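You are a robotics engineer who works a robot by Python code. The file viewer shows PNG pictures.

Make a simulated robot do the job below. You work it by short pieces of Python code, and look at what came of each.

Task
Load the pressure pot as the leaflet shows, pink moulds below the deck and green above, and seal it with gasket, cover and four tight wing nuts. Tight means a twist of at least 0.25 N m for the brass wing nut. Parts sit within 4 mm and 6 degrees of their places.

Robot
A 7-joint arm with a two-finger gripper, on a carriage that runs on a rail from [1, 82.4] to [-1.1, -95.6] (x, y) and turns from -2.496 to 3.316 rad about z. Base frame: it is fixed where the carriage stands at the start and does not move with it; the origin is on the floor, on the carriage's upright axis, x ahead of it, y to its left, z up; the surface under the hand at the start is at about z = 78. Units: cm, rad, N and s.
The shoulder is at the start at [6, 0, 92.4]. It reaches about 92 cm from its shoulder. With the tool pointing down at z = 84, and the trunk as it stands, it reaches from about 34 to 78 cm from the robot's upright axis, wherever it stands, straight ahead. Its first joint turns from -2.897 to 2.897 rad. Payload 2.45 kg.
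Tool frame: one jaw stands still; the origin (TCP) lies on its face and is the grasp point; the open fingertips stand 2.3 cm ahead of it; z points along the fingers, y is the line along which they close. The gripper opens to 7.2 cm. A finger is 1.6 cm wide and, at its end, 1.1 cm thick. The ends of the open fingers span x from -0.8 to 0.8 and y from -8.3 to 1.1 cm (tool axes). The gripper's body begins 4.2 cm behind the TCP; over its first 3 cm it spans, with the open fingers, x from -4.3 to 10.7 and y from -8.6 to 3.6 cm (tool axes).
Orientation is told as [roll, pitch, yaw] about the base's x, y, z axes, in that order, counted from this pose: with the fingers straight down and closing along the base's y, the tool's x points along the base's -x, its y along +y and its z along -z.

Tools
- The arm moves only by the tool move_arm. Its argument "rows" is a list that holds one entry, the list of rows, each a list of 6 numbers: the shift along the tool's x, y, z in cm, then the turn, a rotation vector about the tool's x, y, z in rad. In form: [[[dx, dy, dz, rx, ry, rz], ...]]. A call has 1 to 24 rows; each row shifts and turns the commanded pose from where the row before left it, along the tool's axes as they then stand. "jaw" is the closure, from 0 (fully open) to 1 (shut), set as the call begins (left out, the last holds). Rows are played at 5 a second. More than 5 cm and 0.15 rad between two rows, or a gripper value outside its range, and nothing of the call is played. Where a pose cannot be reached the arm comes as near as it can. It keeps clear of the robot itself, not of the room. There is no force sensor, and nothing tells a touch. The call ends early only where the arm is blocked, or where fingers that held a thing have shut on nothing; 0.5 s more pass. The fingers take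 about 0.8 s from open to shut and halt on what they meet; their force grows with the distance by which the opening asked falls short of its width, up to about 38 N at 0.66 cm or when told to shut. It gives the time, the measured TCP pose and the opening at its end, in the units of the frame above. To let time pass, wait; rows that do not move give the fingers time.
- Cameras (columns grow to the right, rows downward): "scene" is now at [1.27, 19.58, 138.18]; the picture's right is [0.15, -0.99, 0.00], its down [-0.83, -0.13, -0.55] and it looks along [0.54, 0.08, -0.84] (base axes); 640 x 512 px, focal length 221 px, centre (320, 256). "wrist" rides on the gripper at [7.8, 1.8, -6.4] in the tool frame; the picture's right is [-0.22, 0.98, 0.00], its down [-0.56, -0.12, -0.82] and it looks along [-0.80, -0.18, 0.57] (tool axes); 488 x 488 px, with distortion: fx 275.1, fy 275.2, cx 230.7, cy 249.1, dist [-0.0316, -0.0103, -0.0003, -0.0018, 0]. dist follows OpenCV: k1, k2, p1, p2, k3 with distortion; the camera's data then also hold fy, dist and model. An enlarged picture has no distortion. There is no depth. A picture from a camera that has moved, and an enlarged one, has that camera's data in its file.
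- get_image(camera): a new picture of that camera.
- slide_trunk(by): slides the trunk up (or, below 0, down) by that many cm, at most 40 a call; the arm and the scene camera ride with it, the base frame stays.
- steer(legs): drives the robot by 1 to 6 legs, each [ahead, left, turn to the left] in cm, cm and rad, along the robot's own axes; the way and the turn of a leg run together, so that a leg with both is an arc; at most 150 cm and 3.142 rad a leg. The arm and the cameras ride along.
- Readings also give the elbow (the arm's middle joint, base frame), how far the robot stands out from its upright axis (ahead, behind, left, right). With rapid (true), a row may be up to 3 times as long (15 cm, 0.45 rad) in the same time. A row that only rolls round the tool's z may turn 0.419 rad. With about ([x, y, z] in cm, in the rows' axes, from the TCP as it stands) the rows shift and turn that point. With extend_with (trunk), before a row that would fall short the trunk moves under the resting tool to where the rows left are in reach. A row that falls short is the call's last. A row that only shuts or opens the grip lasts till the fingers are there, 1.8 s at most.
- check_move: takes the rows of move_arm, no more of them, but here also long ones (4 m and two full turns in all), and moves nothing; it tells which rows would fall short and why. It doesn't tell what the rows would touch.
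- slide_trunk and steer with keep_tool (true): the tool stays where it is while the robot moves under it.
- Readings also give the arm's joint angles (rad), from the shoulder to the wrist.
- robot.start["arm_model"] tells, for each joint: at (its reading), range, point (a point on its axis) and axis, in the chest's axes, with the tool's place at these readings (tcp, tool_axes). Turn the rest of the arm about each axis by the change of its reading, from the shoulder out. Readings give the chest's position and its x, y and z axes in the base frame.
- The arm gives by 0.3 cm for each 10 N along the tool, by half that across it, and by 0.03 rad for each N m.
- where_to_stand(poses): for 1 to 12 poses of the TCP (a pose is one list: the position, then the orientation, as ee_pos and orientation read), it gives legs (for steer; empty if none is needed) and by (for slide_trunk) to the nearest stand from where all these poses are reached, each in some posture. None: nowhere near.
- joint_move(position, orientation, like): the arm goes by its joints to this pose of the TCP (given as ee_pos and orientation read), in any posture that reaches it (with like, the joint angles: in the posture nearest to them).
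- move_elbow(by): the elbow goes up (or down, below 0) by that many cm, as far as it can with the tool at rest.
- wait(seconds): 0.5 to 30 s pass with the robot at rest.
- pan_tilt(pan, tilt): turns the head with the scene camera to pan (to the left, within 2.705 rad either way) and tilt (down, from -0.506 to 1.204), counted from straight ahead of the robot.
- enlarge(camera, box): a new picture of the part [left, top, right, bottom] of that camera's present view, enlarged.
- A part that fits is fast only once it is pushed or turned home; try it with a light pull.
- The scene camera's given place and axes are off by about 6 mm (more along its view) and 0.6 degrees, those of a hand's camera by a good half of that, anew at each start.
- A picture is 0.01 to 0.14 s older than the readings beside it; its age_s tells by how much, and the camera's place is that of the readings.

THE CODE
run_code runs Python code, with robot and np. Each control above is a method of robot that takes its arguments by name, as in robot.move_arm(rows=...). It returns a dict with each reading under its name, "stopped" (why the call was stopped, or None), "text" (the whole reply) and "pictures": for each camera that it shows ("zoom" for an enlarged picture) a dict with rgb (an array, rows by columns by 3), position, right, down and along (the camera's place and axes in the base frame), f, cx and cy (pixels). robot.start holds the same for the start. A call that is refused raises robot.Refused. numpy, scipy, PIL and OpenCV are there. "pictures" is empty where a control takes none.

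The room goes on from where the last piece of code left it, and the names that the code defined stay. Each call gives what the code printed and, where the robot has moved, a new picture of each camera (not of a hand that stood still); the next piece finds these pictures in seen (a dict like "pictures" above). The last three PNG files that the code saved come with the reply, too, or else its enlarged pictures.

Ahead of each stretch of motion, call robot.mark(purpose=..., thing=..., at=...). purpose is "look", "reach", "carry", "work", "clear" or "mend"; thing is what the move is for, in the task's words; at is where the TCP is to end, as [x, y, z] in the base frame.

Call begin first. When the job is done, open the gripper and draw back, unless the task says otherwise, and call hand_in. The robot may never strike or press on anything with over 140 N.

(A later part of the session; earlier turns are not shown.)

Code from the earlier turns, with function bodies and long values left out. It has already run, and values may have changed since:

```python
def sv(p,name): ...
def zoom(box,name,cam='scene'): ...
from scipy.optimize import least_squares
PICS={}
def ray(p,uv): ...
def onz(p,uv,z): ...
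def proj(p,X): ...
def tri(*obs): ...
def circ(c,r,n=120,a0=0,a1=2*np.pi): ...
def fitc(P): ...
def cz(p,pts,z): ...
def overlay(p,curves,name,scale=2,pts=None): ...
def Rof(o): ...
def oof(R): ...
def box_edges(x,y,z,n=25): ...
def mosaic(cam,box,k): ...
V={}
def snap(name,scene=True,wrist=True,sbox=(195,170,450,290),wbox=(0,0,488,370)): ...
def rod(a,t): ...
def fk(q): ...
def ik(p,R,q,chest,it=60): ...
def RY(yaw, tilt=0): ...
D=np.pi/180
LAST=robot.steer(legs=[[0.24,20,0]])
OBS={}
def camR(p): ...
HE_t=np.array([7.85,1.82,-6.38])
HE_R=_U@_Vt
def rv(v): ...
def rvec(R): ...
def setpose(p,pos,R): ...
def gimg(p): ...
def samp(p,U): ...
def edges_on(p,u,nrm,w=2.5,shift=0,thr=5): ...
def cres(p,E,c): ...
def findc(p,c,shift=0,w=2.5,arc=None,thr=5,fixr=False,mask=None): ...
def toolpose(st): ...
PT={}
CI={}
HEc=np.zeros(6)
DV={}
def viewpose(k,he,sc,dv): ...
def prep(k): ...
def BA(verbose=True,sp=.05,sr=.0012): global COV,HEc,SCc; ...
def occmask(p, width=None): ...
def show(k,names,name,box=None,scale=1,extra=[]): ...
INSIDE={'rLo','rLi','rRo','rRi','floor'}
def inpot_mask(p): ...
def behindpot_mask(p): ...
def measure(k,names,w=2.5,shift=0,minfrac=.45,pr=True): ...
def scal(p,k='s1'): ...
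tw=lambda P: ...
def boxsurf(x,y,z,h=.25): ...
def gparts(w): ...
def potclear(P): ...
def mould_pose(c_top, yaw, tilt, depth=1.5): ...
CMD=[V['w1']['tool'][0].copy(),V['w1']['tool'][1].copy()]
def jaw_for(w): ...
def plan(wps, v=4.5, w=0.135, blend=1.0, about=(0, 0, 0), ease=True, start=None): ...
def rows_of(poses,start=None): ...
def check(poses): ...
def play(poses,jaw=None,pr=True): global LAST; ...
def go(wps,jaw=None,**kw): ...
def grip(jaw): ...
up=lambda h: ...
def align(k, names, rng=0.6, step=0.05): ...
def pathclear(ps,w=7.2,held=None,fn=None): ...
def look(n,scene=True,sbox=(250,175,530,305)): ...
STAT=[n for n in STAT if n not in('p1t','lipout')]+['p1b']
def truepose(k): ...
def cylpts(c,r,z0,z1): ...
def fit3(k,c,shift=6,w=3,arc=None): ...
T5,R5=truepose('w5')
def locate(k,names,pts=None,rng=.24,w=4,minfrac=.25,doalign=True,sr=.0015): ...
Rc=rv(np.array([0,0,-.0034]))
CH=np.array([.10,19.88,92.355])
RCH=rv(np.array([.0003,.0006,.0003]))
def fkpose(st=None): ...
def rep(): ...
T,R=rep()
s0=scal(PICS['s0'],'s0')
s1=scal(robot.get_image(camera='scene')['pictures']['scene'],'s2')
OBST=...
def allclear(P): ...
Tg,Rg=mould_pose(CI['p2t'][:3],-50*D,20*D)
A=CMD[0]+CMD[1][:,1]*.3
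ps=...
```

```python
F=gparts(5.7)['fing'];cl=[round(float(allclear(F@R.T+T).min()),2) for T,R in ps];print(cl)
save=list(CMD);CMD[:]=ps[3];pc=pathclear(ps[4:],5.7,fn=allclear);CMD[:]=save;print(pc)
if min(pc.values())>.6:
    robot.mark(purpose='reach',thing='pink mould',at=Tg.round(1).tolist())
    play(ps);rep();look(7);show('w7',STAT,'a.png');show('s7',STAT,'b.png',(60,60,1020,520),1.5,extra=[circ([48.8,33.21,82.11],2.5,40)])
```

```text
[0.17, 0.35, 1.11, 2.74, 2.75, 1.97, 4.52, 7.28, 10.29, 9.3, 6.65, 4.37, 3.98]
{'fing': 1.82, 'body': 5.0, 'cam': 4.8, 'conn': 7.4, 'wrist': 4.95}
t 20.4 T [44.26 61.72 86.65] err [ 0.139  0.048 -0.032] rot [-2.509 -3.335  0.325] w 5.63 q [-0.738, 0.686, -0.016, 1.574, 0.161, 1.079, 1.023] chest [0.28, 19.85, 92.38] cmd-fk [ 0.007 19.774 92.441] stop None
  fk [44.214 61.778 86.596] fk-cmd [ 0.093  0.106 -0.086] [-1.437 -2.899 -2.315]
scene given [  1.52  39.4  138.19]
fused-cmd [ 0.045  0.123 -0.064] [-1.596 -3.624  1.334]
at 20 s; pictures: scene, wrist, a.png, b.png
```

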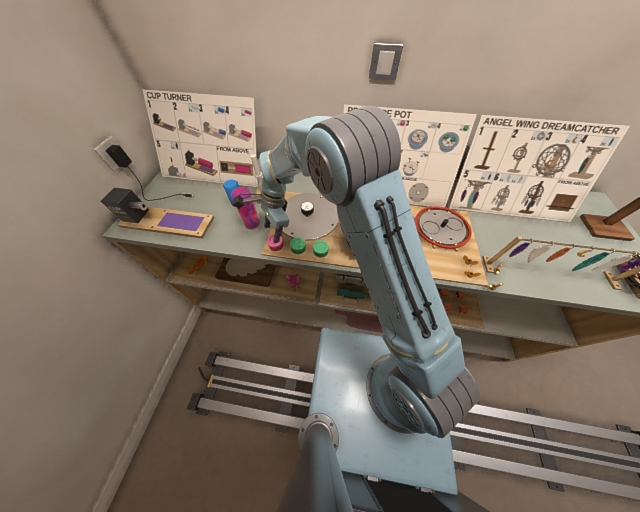

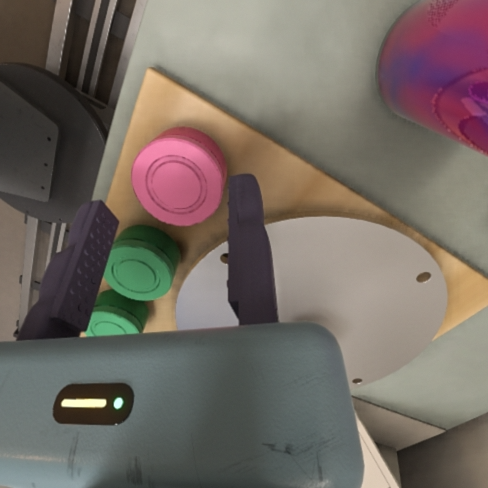

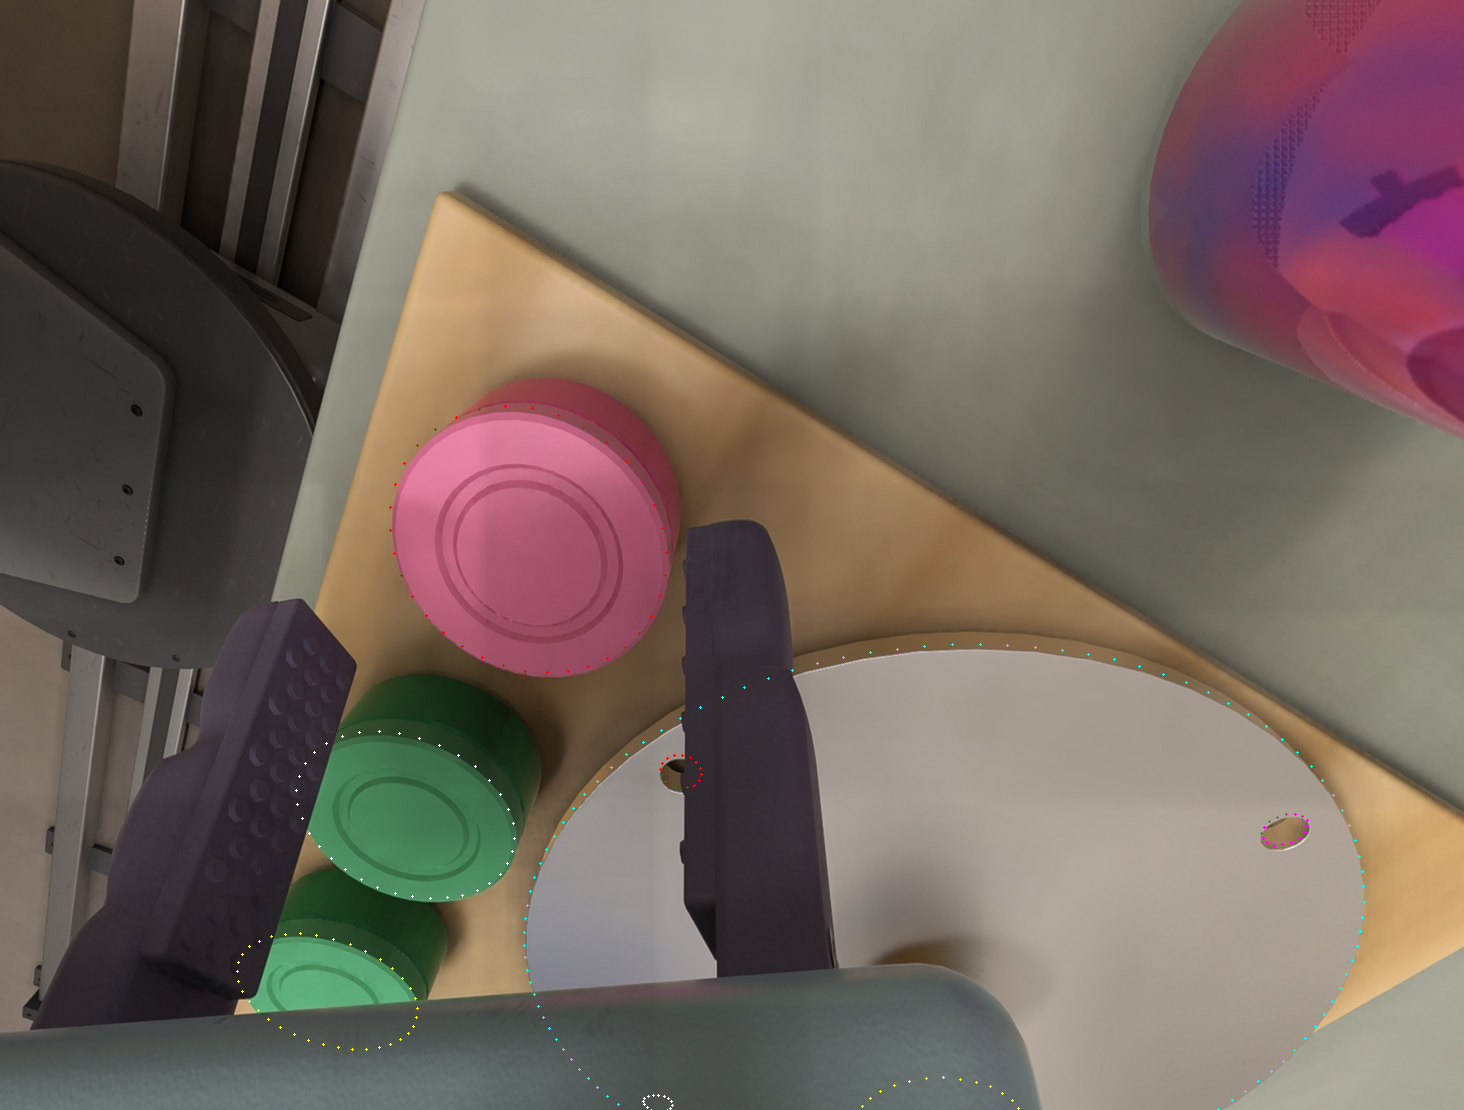

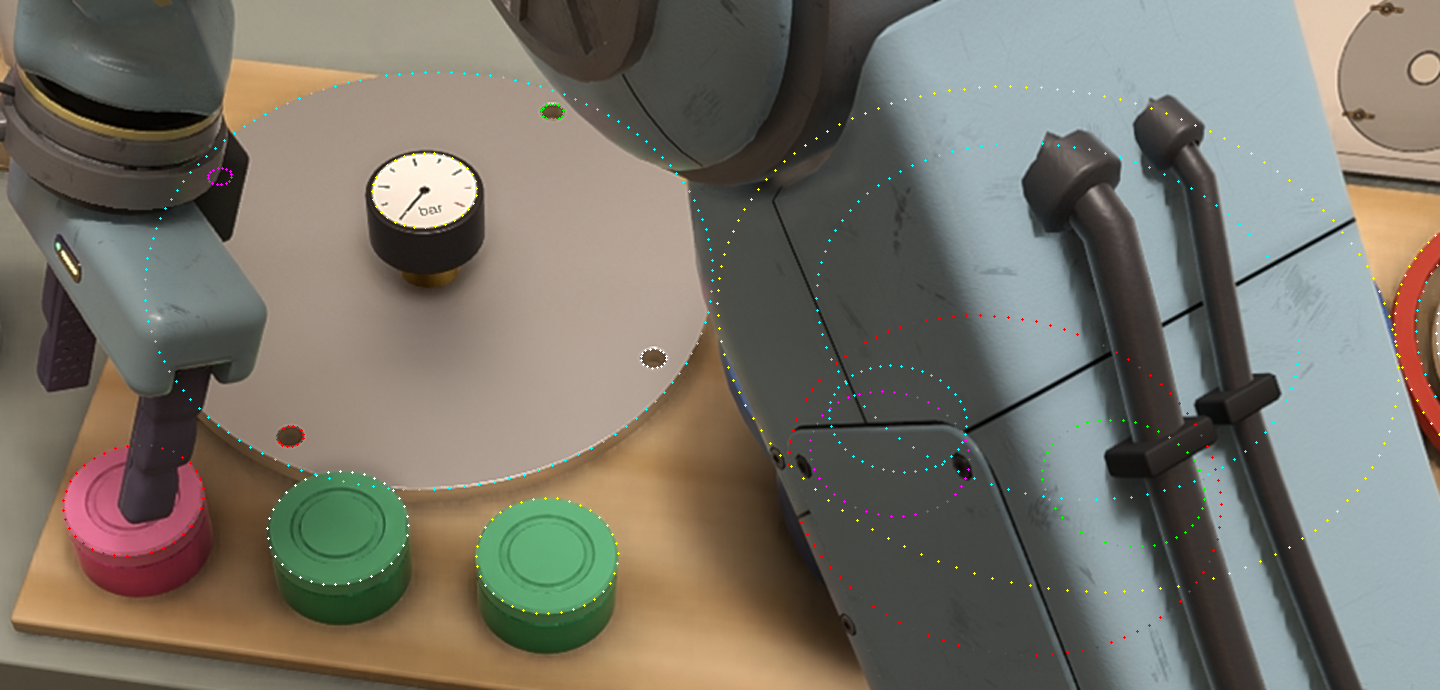

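```python
def fuse(k):
    p=V[k];T,R=toolpose(p['st']);R2=p['R0']@HE_R.T;R=rv(.5*rvec(R2@R.T))@R;T=(T+p['pos0']-R@HE_t)/2
    Tf,Rf=fkpose(p['st']);p['rd']=(T,R);p['tool']=(.35*T+.65*Tf,rv(.4*rvec(Rf@R.T))@R)
for k in V:
    if k[0]=='w' and k not in('w0','w1'):
        Tt,Rt=truepose(k);fuse(k);DV[k]=np.r_[Tt-V[k]['tool'][0],rvec(Rt@V[k]['tool'][1].T)];prep(k)
def look(n,scene=True,sbox=(250,175,530,305)):
    n=str(n);snap(n,scene=scene,sbox=sbox);k='w'+n;V[k]['cmd']=(CMD[0].copy(),CMD[1].copy());DV.pop(k,None);prep(k);fuse(k);prep(k);occmask(V[k])
    if scene:
        p=V['s'+n];g=p['position'].copy();p['pos0']=V['s1']['pos0'].copy();p['R0']=V['s1']['R0'].copy();DV['s'+n]=DV['s2']+np.r_[g-[1.52,39.41,138.18],0,0,0];prep('s'+n)
N=['p2t','g2t','g1t','cover','ch1']
T7,R7=locate('w7',N);BA(0,sp=.04,sr=.0015)
for n in N:print(n,CI[n])
T7,R7=truepose('w7');print(T7-CMD[0])
Tg,Rg=mould_pose(CI['p2t'][:3],-50*D,20*D);Tg=Tg-(T7-CMD[0])*[.7,.7,0]
go([(Tg+Rg[:,1]*.5+up(1.5),Rg,1.8),(Tg+Rg[:,1]*.02,Rg,1.2)],jaw=jaw_for(6.5));rep()
grip(jaw_for(4.3));Tq,Rq=rep()
look(8,scene=False);show('w8',STAT,'a.png')
```

```text
w7 align [-0.08  0.06 -0.02] 6.49
w7 p2t:0.94 g2t:0.94 g1t:1.00 cover:0.98 ch1:1.00
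w7 dv [-0.102  0.065 -0.002] [0.772 0.303 2.267] cost 37.7 true [44.096 61.849 86.602] true-cmd [-0.025  0.177 -0.08 ] [-0.756 -3.033  2.14 ]
HE [ 0.113 -0.006 -0.069] [0.919 0.866 1.459] sd [0.043 0.031 0.123] [0.731 0.723 1.152]
SC [-0.623 -0.343  0.173] [-0.161  1.623  1.121]
bad []
p2t [41.415 59.974 81.545  2.496]
g2t [41.33  52.468 81.547  2.498]
g1t [41.255 44.971 81.541  2.498]
cover [56.149 51.997 79.603 11.391]
ch1 [59.735 61.542 79.603  0.506]
[ 0.054  0.125 -0.081]
t 21.7 T [43.66 61.12 82.37] err [0.023 0.007 0.164] rot [-1.3   -4.775 -0.356] w 6.45 q [-0.724, 0.731, 0.002, 1.642, 0.229, 0.951, 1.002] chest [0.28, 19.85, 92.38] cmd-fk [ 0.068 19.881 92.272] stop None
  fk [43.669 61.112 82.289] fk-cmd [ 0.032 -0.001  0.083] [ 0.1   -5.342 -1.122]
t 22.7 T [43.62 61.11 82.37] err [-0.017 -0.003  0.164] rot [-3.232  2.197  0.031] w 4.85 q [-0.723, 0.733, 0.003, 1.639, 0.227, 0.96, 1.0] chest [0.28, 19.85, 92.38] cmd-fk [ 0.121 19.869 92.285] stop None
  fk [43.616 61.124 82.276] fk-cmd [-0.021  0.011  0.07 ] [-1.065  1.511 -0.057]
at 23 s; pictures: scene, wrist, a.png
```

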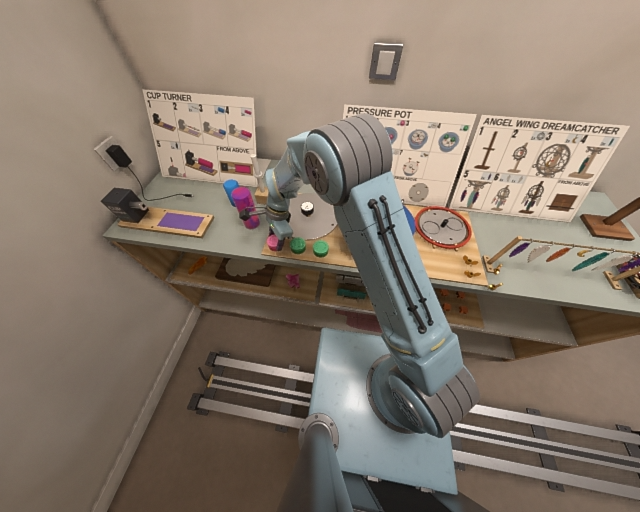

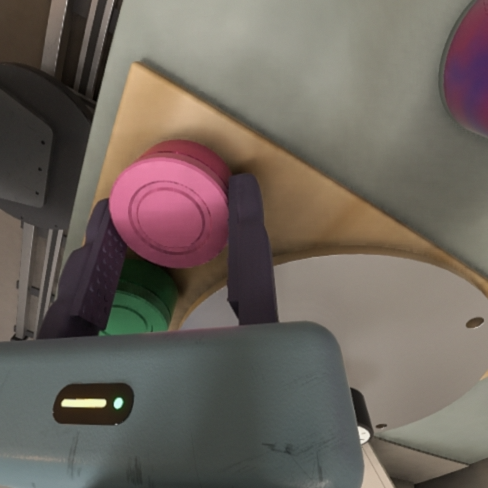

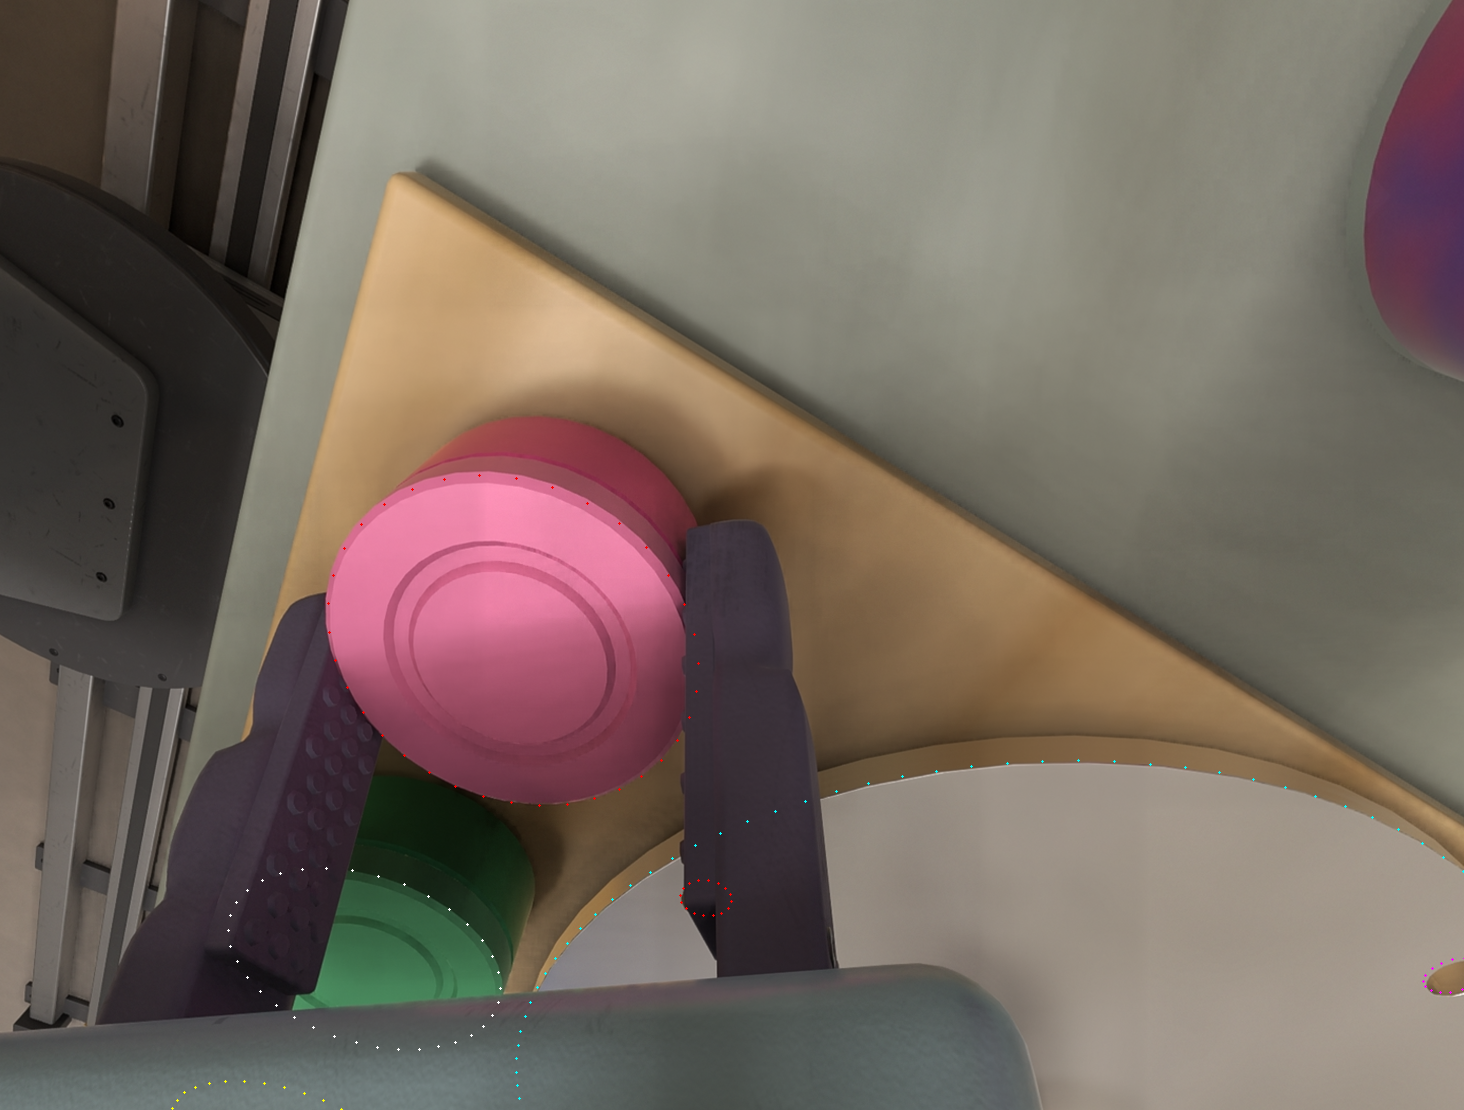

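```python
def heldmould(k,n):
    T,R=V[k]['tool'];c=fit3(k,CI[n]);print(c);c=c[0]
    return R.T@(c[:3]-T),(cylpts(c,2.5,79,81.6)-T)@R,c[2]
HM,held,zt=heldmould('w8','p2t');print(HM)
Rp=RY(92*D,20*D);Tp=np.r_[CI['rRo'][:2],zt+.7]-Rp@HM
def viaM(c,yaw,tilt=20):R=RY(yaw*D,tilt*D);return np.array(c,float)-R@HM,R
ps=plan([viaM([41.4,60,85.5],-48),viaM([43,52,95.3],-15),viaM(np.r_[CI['rRo'][:2],95.3],84),viaM(np.r_[CI['rRo'][:2],91],92),(Tp+up(2.5),Rp,3.)],blend=1.3,about=HM,w=.145)
pc=pathclear(ps,4.85,held,allclear);print(len(ps),pc,check(ps))
robot.mark(purpose='carry',thing='pink mould',at=Tp.round(1).tolist())
if min(pc.values())>.5:
    play(ps);rep();look(9);STAT.remove('p2t');CI['m1']=np.array([48.75,33.25,82.2,2.5]);show('w9',STAT+['m1'],'a.png');show('s9',STAT+['m1'],'b.png',(500,60,1020,480),2)
```

```text
(array([41.388, 59.997, 81.545,  2.509]), np.float64(1.0), np.float64(0.62))
[ 0.284 -2.413  0.885]
22 {'fing': 0.99, 'body': 1.76, 'cam': 3.63, 'conn': 2.51, 'wrist': 3.21, 'held': 1.15} every row is in reach
t 27.5 T [46.36 24.98 85.45] err [ 0.05  -0.082 -0.03 ] rot [-5.059  3.585 -3.08 ] w 4.85 q [-0.117, 0.443, 0.208, 2.124, -0.867, 0.922, -1.051] chest [0.27, 19.85, 92.38] cmd-fk [ 0.16  19.865 92.3  ] stop None
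  fk [46.25  25.077 85.535] fk-cmd [-0.06   0.015  0.055] [-4.709  3.472 -1.116]
at 28 s; pictures: scene, wrist, a.png, b.png
```

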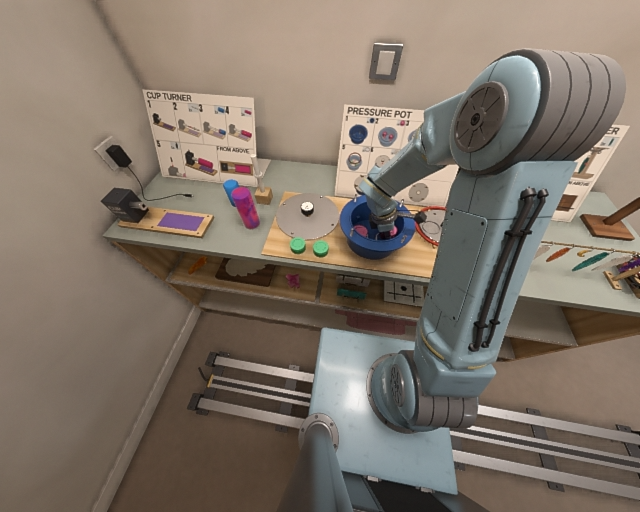

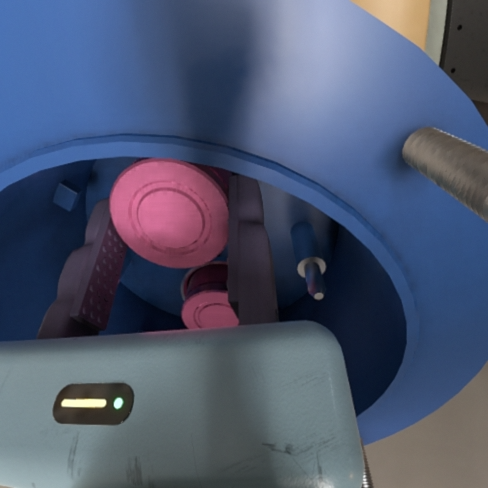

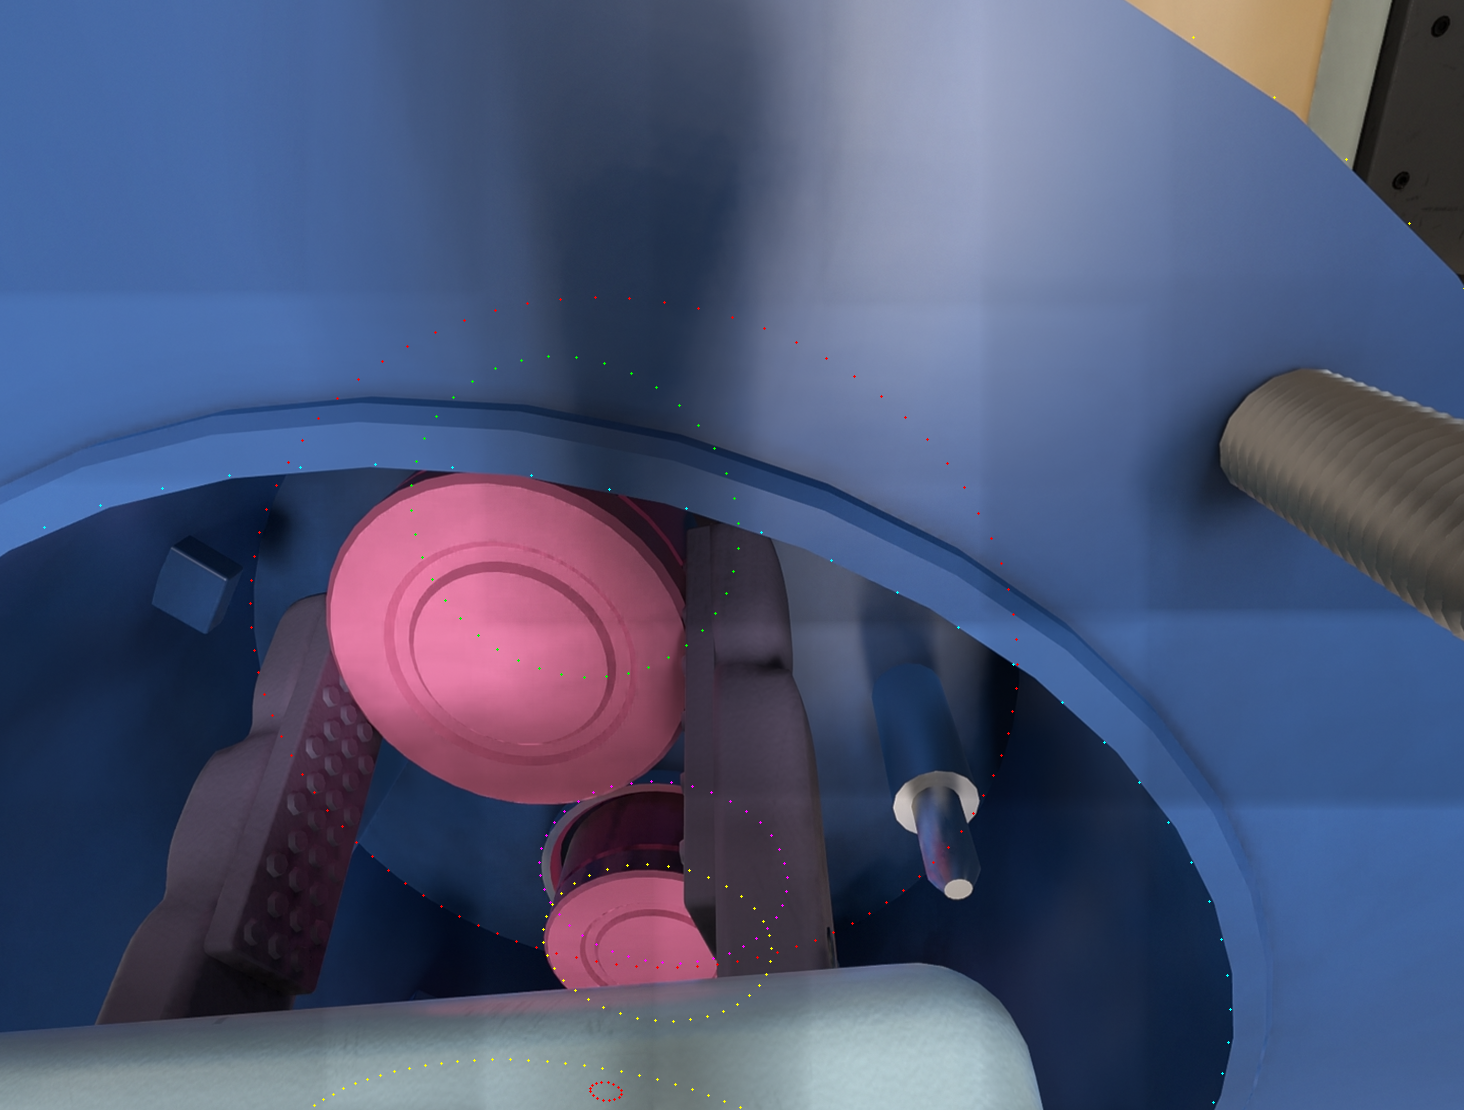

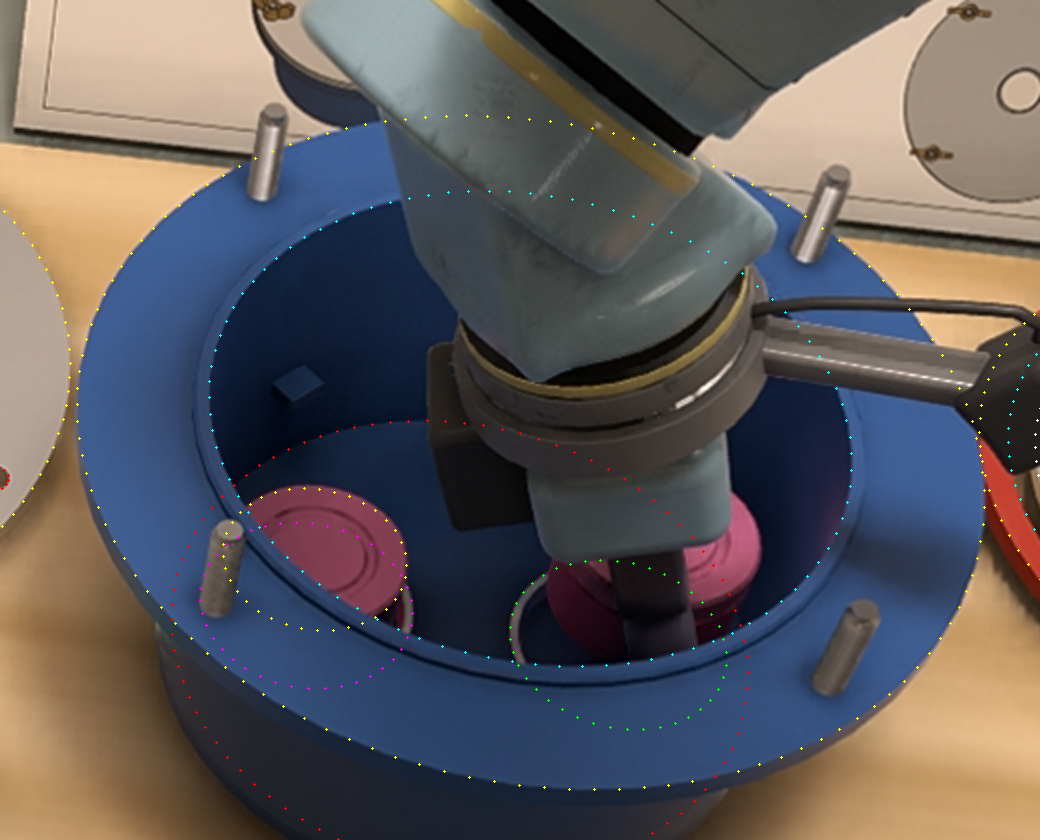

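```python
INSIDE|={'m1','m2'}
T9,R9=locate('w9',['lipin','rLo','floor'])
OBS['w9']=dict(pinN=(958,889),shN=(936,803));BA(0,sp=.04,sr=.0015);T9,R9=truepose('w9')
print(PT['pinN'],PT['pinF'],PT['shF'],onz(V['w9'],(936,803),PT['shF'][2]),CI['flange'])
m=T9+R9@HM;print('held',m,fit3('w9',np.r_[m,2.5]),'ring',CI['rRo'],'m1',fit3('w9',CI['m1']),'true-cmd',T9-CMD[0])
d=np.r_[CI['rRo'][:2]-m[:2],0];dz=CI['p2t'][2]+.66-m[2]-.08;print(d,dz)
if np.linalg.norm(d)<.3:
    A=CMD[0].copy();go([(A+d+up(dz/2),CMD[1],1.5),(A+d+up(dz),CMD[1],.8)]);T,R=rep();Tf,Rf=fkpose(V['w9']['st']);print('mould',m+T+R@HM-Tf-Rf@HM)
```

```text
w9 align [ 0.04 -0.04  0.  ] 4.08
w9 lipin:0.71 rLo:0.70 floor:0.68
w9 dv [ 0.04  -0.047  0.009] [-1.145 -0.107  0.401] cost 5.8 true [46.302 25.018 85.51 ] true-cmd [-0.008 -0.044  0.031] [-6.192  2.775 -1.155]
HE [ 0.123 -0.017 -0.05 ] [0.96  1.026 1.184] sd [0.041 0.023 0.115] [0.678 0.666 1.095]
SC [-0.648 -0.344  0.161] [-0.153  1.593  1.327]
bad []
[42.969 28.966 85.213] [54.573 28.835 85.223] [54.588 28.823 83.184] [42.958 28.965 83.184] [48.773 28.889 88.311 11.291]
held [48.706 24.55  84.769] (array([48.71 , 24.526, 84.769,  2.497]), np.float64(0.92), np.float64(0.57)) ring [48.728 24.586 80.109  2.959] m1 (array([48.766, 33.372, 82.2  ,  2.532]), np.float64(1.0), np.float64(0.28)) true-cmd [-0.033 -0.019  0.028]
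[0.022 0.036 0.   ] -2.666052342801807
t 28.7 T [46.34 25.02 83.11] err [ 0.008 -0.078  0.297] rot [-3.839 -2.946 -2.671] w 4.85 q [-0.136, 0.494, 0.187, 2.142, -0.895, 0.852, -0.967] chest [0.26, 19.84, 92.39] cmd-fk [ 0.145 19.856 92.153] stop None
  fk [46.288 25.122 83.015] fk-cmd [-0.045  0.024  0.202] [-4.65  -0.3   -3.648]
mould [48.745 24.589 82.258]
at 29 s; pictures: scene, wrist
```

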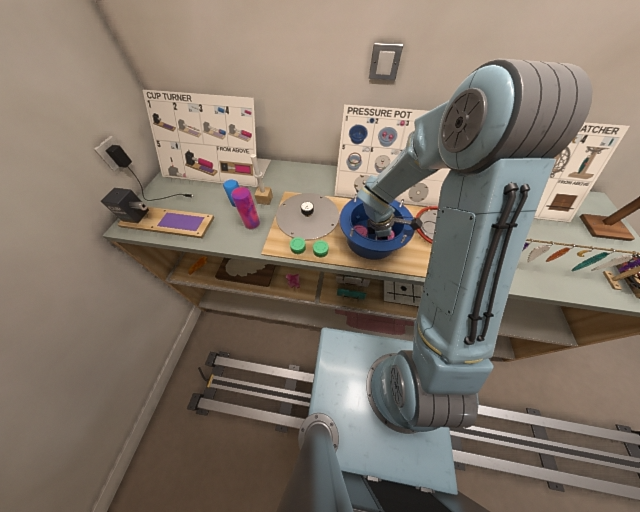

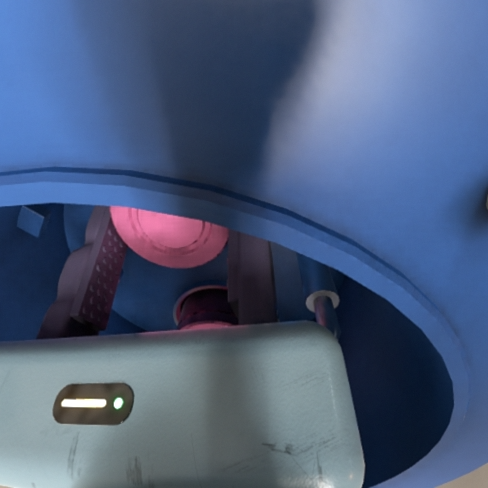

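```python
robot.mark(purpose='clear',thing='pink mould',at=[46,25,95.5])
grip(jaw_for(5.7));rep()
OBST.pop('handle')
ang=lambda v:np.arctan2(v[1],v[0])
aD=ang(CI['dhF']-CI['dhN']);aP=ang(PT['pinF']-PT['pinN']);print(aD/D,aP/D,CI['deck'],PT['dH'])
Rg=RY(aD+90*D);Tg=CI['deck'][:3]+up(.75+2.3)+Rg[:,1]*.72
A=CMD[0]+CMD[1][:,1]*.3
ps=plan([(A+up(.4),CMD[1],.8),(A+up(3),CMD[1],3),(A+up(12.5),CMD[1]),(np.r_[Tg[:2]+[-1,4],94.5],RY(105*D,4*D)),(Tg+Rg[:,1]*.8+up(5),Rg)],blend=1.3)
save=list(CMD);CMD[:]=ps[3];pc=pathclear(ps[4:],5.7,fn=allclear);CMD[:]=save;print(len(ps),pc,check(ps))
if min(pc.values())>.6:
    robot.mark(purpose='reach',thing='deck',at=Tg.round(1).tolist())
    play(ps);rep();look(10);CI['m2']=np.array([48.74,24.59,82.2,2.5]);show('w10',STAT,'a.png');show('s10',STAT+['m1','m2'],'b.png',(500,60,1400,520),1.7)
```

```text
t 29.3 T [46.32 25.18 82.92] err [-0.012  0.082  0.107] rot [-3.839 -2.946 -2.671] w 5.73 q [-0.138, 0.496, 0.187, 2.143, -0.897, 0.848, -0.963] chest [0.27, 19.85, 92.37] cmd-fk [ 0.146 19.769 92.258] stop None
  fk [46.286 25.21  82.91 ] fk-cmd [-0.046  0.111  0.097] [-4.015 -1.105 -0.712]
19.375176525328644 -0.643746305503925 [57.402  4.763 80.006  7.701] [57.395  4.76  82.769]
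11 {'fing': 1.66, 'body': 7.55, 'cam': 10.35, 'conn': 7.89, 'wrist': 10.29} every row is in reach
t 32.0 T [55.95  4.21 88.26] err [-0.018 -0.049  0.204] rot [-0.612 -1.275 -0.956] w 5.73 q [0.497, 0.583, 0.286, 1.712, -0.478, 1.023, -2.309] chest [0.27, 19.86, 92.38] cmd-fk [ 0.178 19.791 92.23 ] stop None
  fk [55.891  4.348 88.181] fk-cmd [-0.078  0.089  0.125] [-0.273  0.345 -1.139]
at 32 s; pictures: scene, wrist, a.png, b.png
```

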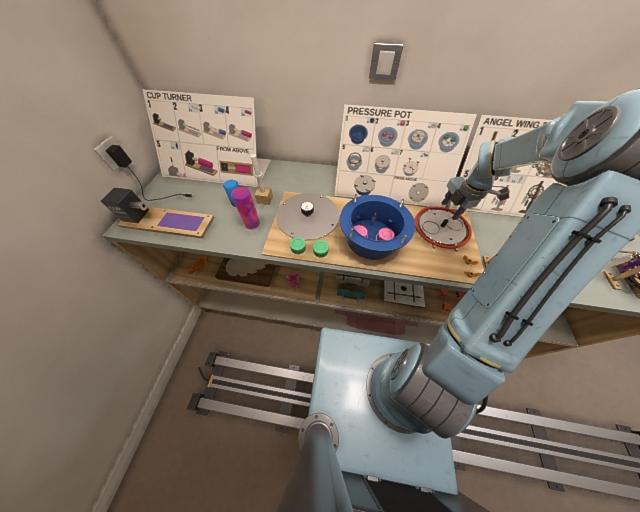

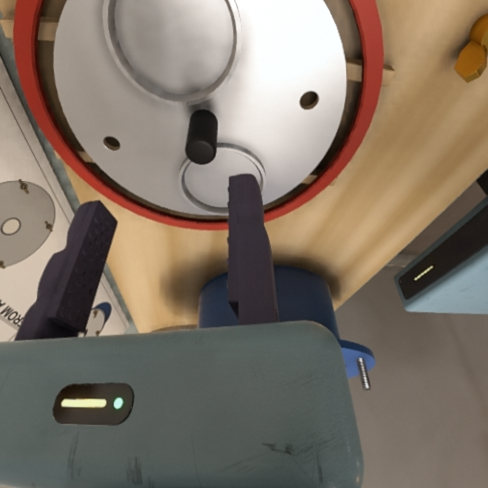

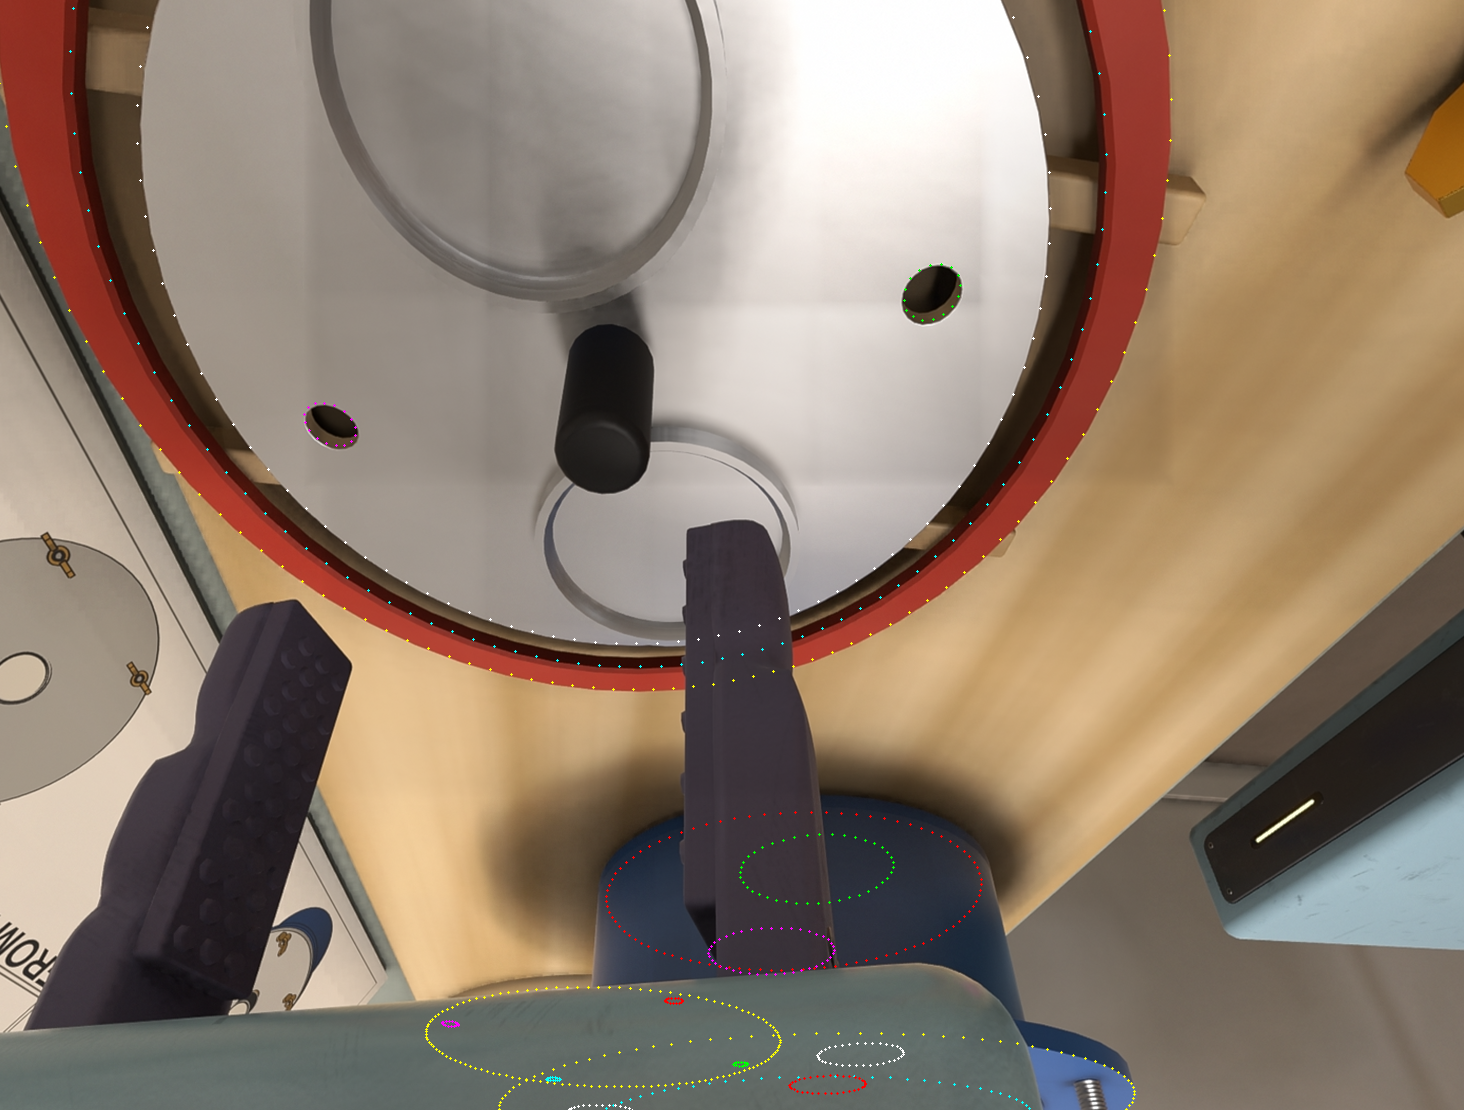

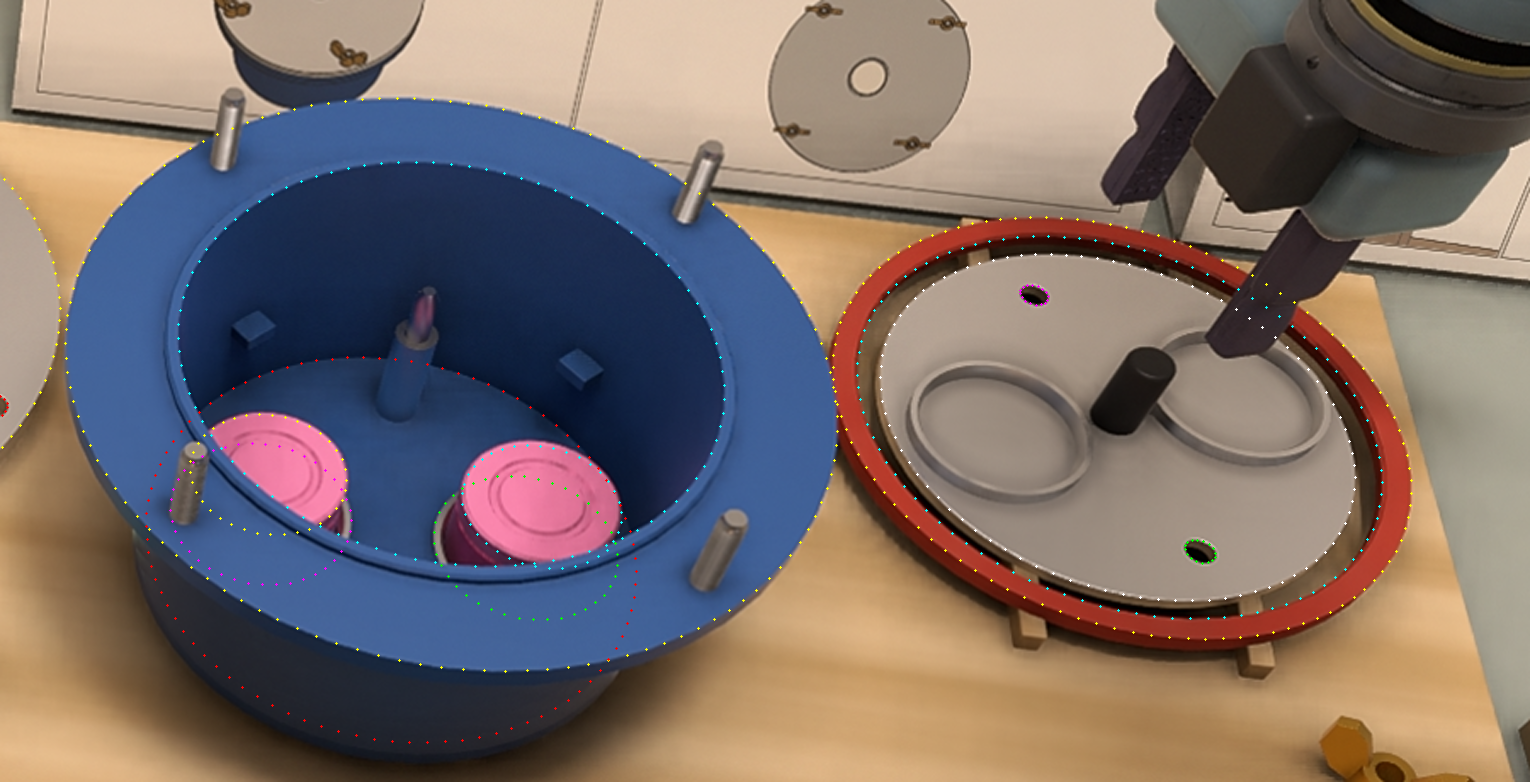

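```python
N=['deck','gasko','gaski','dhF','dhN']
locate('w10',N,w=3);BA(0,sp=.04,sr=.0015);T,R=truepose('w10');print(T-CMD[0],[(n,CI[n]) for n in N])
print('m1',fit3('s10',CI['m1'],2,2),'m2',fit3('s10',CI['m2'],2,2),CI['rLo'],CI['rRo'])
Tg=CI['deck'][:3]+up(.75+2.3)+Rg[:,1]*.75-(T-CMD[0])*[.8,.8,1]
go([(Tg+Rg[:,1]*.5+up(1.5),Rg,2.),(Tg,Rg,1.2)],jaw=jaw_for(3.2));rep()
grip(1.0);Tq,Rq=rep()
look(11,scene=False);show('w11',STAT,'a.png')
```

```text
w10 align [ 0.02 -0.06  0.  ] 8.65
w10 deck:0.99 gasko:0.99 gaski:0.99 dhF:1.00 dhN:0.83
w10 dv [-0.013 -0.048  0.003] [-1.3   -2.347 -1.797] cost 60.5 true [55.89   4.263 88.206] true-cmd [-0.079  0.004  0.151] [-2.025 -3.392 -2.574]
HE [ 0.136 -0.01  -0.088] [0.985 1.186 1.469] sd [0.034 0.022 0.1  ] [0.631 0.625 1.05 ]
SC [-0.641 -0.332  0.194] [-0.126  1.633  1.185]
bad []
[-0.062  0.019  0.15 ] [('deck', array([57.401,  4.776, 80.036,  7.695])), ('gasko', array([57.401,  4.775, 80.249,  9.349])), ('gaski', array([57.401,  4.775, 80.148,  8.494])), ('dhF', array([62.878,  6.7  , 80.037,  0.484])), ('dhN', array([51.924,  2.848, 80.039,  0.492]))]
m1 (array([48.849, 33.243, 82.2  ,  2.507]), np.float64(0.67), np.float64(0.67)) m2 (array([48.967, 24.614, 82.2  ,  2.494]), np.float64(0.83), np.float64(0.83)) [48.817 33.201 80.148  2.959] [48.724 24.593 80.148  2.958]
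t 33.3 T [56.92  4.36 83.21] err [ 0.177 -0.152  0.274] rot [-0.613 -1.274 -2.956] w 3.25 q [0.475, 0.672, 0.269, 1.724, -0.478, 0.902, -2.238] chest [0.28, 19.85, 92.38] cmd-fk [ 0.025 19.926 92.114] stop None
  fk [56.819  4.466 83.177] fk-cmd [ 0.075 -0.046  0.241] [-1.659 -2.805 -1.355]
t 34.1 T [56.94  4.38 83.2 ] err [ 0.197 -0.132  0.264] rot [-0.612 -1.275 -0.956] w 1.5 q [0.475, 0.674, 0.269, 1.724, -0.48, 0.904, -2.238] chest [0.28, 19.85, 92.38] cmd-fk [ 0.073 19.933 92.218] stop None
  fk [56.77   4.459 83.073] fk-cmd [ 0.027 -0.053  0.137] [-1.573  0.738 -0.928]
at 34 s; pictures: scene, wrist, a.png
```

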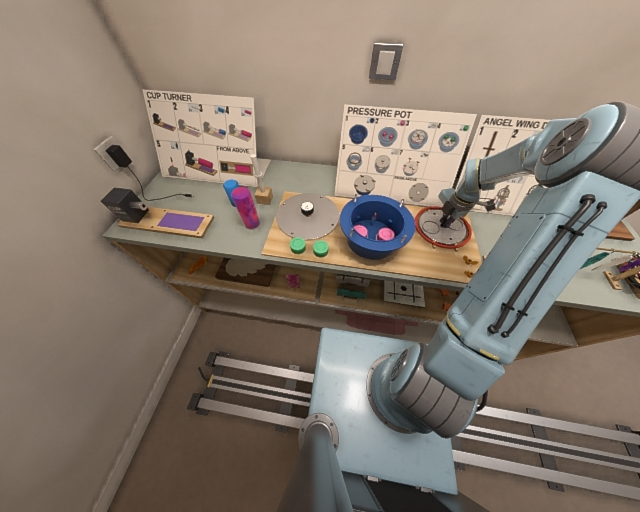

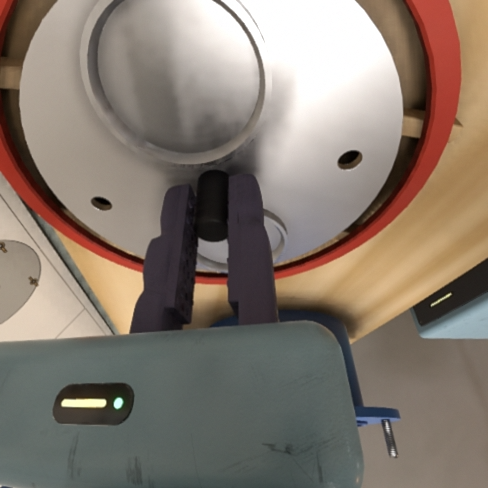

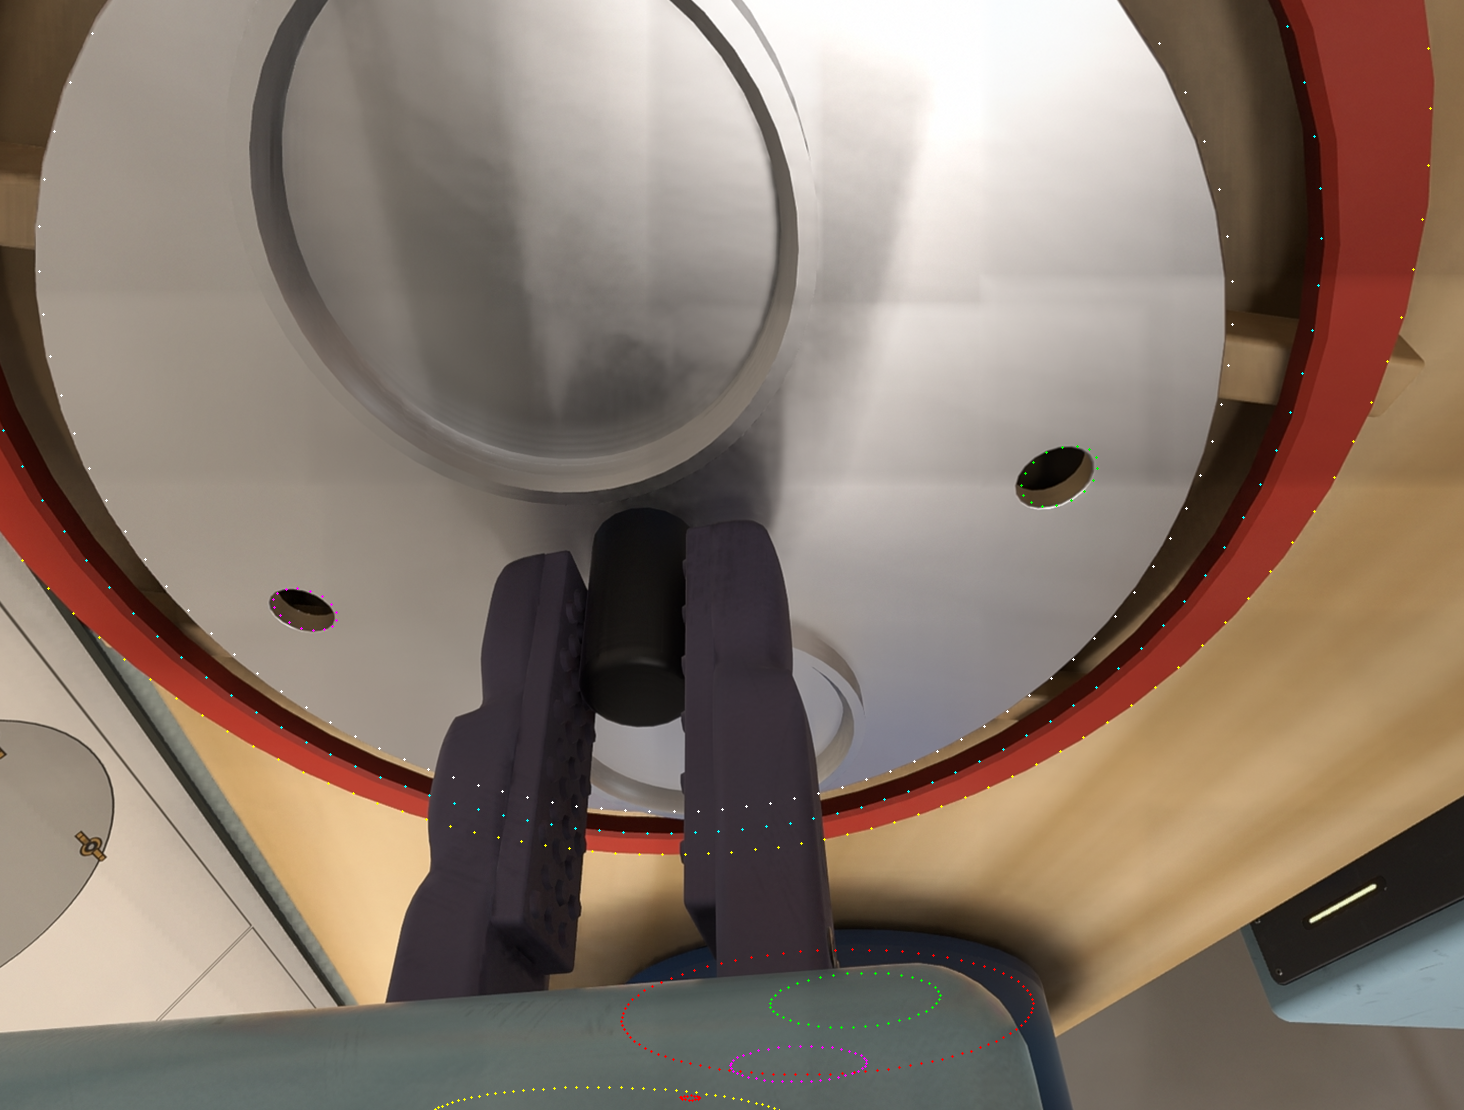

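```python
def bodyfit(k,circles,Tb,Rb,w=4,name=None,prior=(.3,.02),masks={},thr=3):
    # circles in the body's own frame; (Tb,Rb) = tool pose in that frame
    p={q:V[k][q] for q in('rgb','f','cx','cy','occ')};x=np.zeros(6)
    def setp(x):T=Tb+x[:3];R=rv(x[3:])@Rb;setpose(p,T+R@(HE_t+HEc[:3]),R@rv(HEc[3:])@HE_R);return T,R
    for it in range(3):
        setp(x);Es={}
        for n,c in circles.items():
            r=findc(p,c,shift=(8 if it==0 else 0),w=w if it<2 else 2.5,thr=thr,mask=masks.get(n))
            if r and r['frac']>.3:Es[n]=r['E']
        def f(x):setp(x);return np.concatenate([x/([prior[0]]*3+[prior[1]]*3)]+[cres(p,E,circles[n])/(.5*np.sqrt(max(len(E)/10,1))) for n,E in Es.items()])
        s=least_squares(f,x,loss='soft_l1',x_scale=[.05]*3+[.002]*3);x=s.x
    print('bodyfit',x[:3],x[3:]*1e3,'cost',round(s.cost,1),{n:len(E) for n,E in Es.items()});T,R=setp(x)
    if name:overlay(p,[circ(c,c[3],int(16+c[3]*12)) for c in circles.values()],name,1)
    return T,R
Rz=lambda a:rv(np.array([0,0,a*1.]))
hs=np.linalg.norm(CI['dhF'][:2]-CI['dhN'][:2])/2
DECK=dict(rim=np.array([0,0,0,CI['deck'][3]]),F=np.array([hs,0,0,.49]),N=np.array([-hs,0,0,.49]))
T,R=V['w11']['tool'];Tb,Rb=bodyfit('w11',DECK,Rz(-aD)@(T-CI['deck'][:3]),Rz(-aD)@R);print(Tb,oof(Rb))
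PCc=(PT['pinF']+PT['pinN'])/2;aP=ang(PT['pinF']-PT['pinN']);print(PCc,aP/D,CI['lipin'])
def bodyat(c,yaw):return np.array(c,float)+Rz(yaw)@Tb,Rz(yaw)@Rb
held=(cylpts([0,0],7.7,-.4,0)-Tb)@Rb
ps=plan([(CMD[0]+up(1.5),CMD[1],2),(CMD[0]+up(13.2),CMD[1]),bodyat(np.r_[PCc[:2],93.3],aP),(*bodyat(np.r_[PCc[:2],89.7],aP),2.)],blend=1.3)
pc=pathclear(ps,1.5,held,allclear);print(len(ps),pc,check(ps))
robot.mark(purpose='carry',thing='deck',at=bodyat(np.r_[PCc[:2],83.6],aP)[0].round(1).tolist())
if min(pc.values())>.5:
    play(ps);rep();look(12)
    for n in('deck','dhF','dhN'):STAT.remove(n)
    show('w12',STAT,'a.png');show('s12',STAT,'b.png',(500,40,1400,520),1.7)
```

```text
bodyfit [-0.073 -0.006  0.003] [-0.707 -0.38  -0.603] cost 13.7 {'rim': 68, 'F': 56, 'N': 63}
[-0.749 -0.094  3.067] [-0.     0.003  1.569]
[48.768 28.906 85.257] -0.6527995888052875 [48.771 28.895 88.657  7.984]
13 {'fing': 3.49, 'body': 7.17, 'cam': 7.6, 'conn': 7.83, 'wrist': 10.05, 'held': 0.8} every row is in reach
t 37.2 T [47.89 28.77 92.98] err [-0.128 -0.051  0.213] rot [ 0.935 -1.807  0.144] w 1.5 q [0.07, 0.326, 0.353, 1.993, -0.414, 0.988, -1.459] chest [0.28, 19.85, 92.38] cmd-fk [ 0.273 19.817 92.256] stop None
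  fk [47.845 28.883 92.866] fk-cmd [-0.173  0.063  0.099] [ 1.67  -0.542  1.085]
at 37 s; pictures: scene, wrist, a.png, b.png
```

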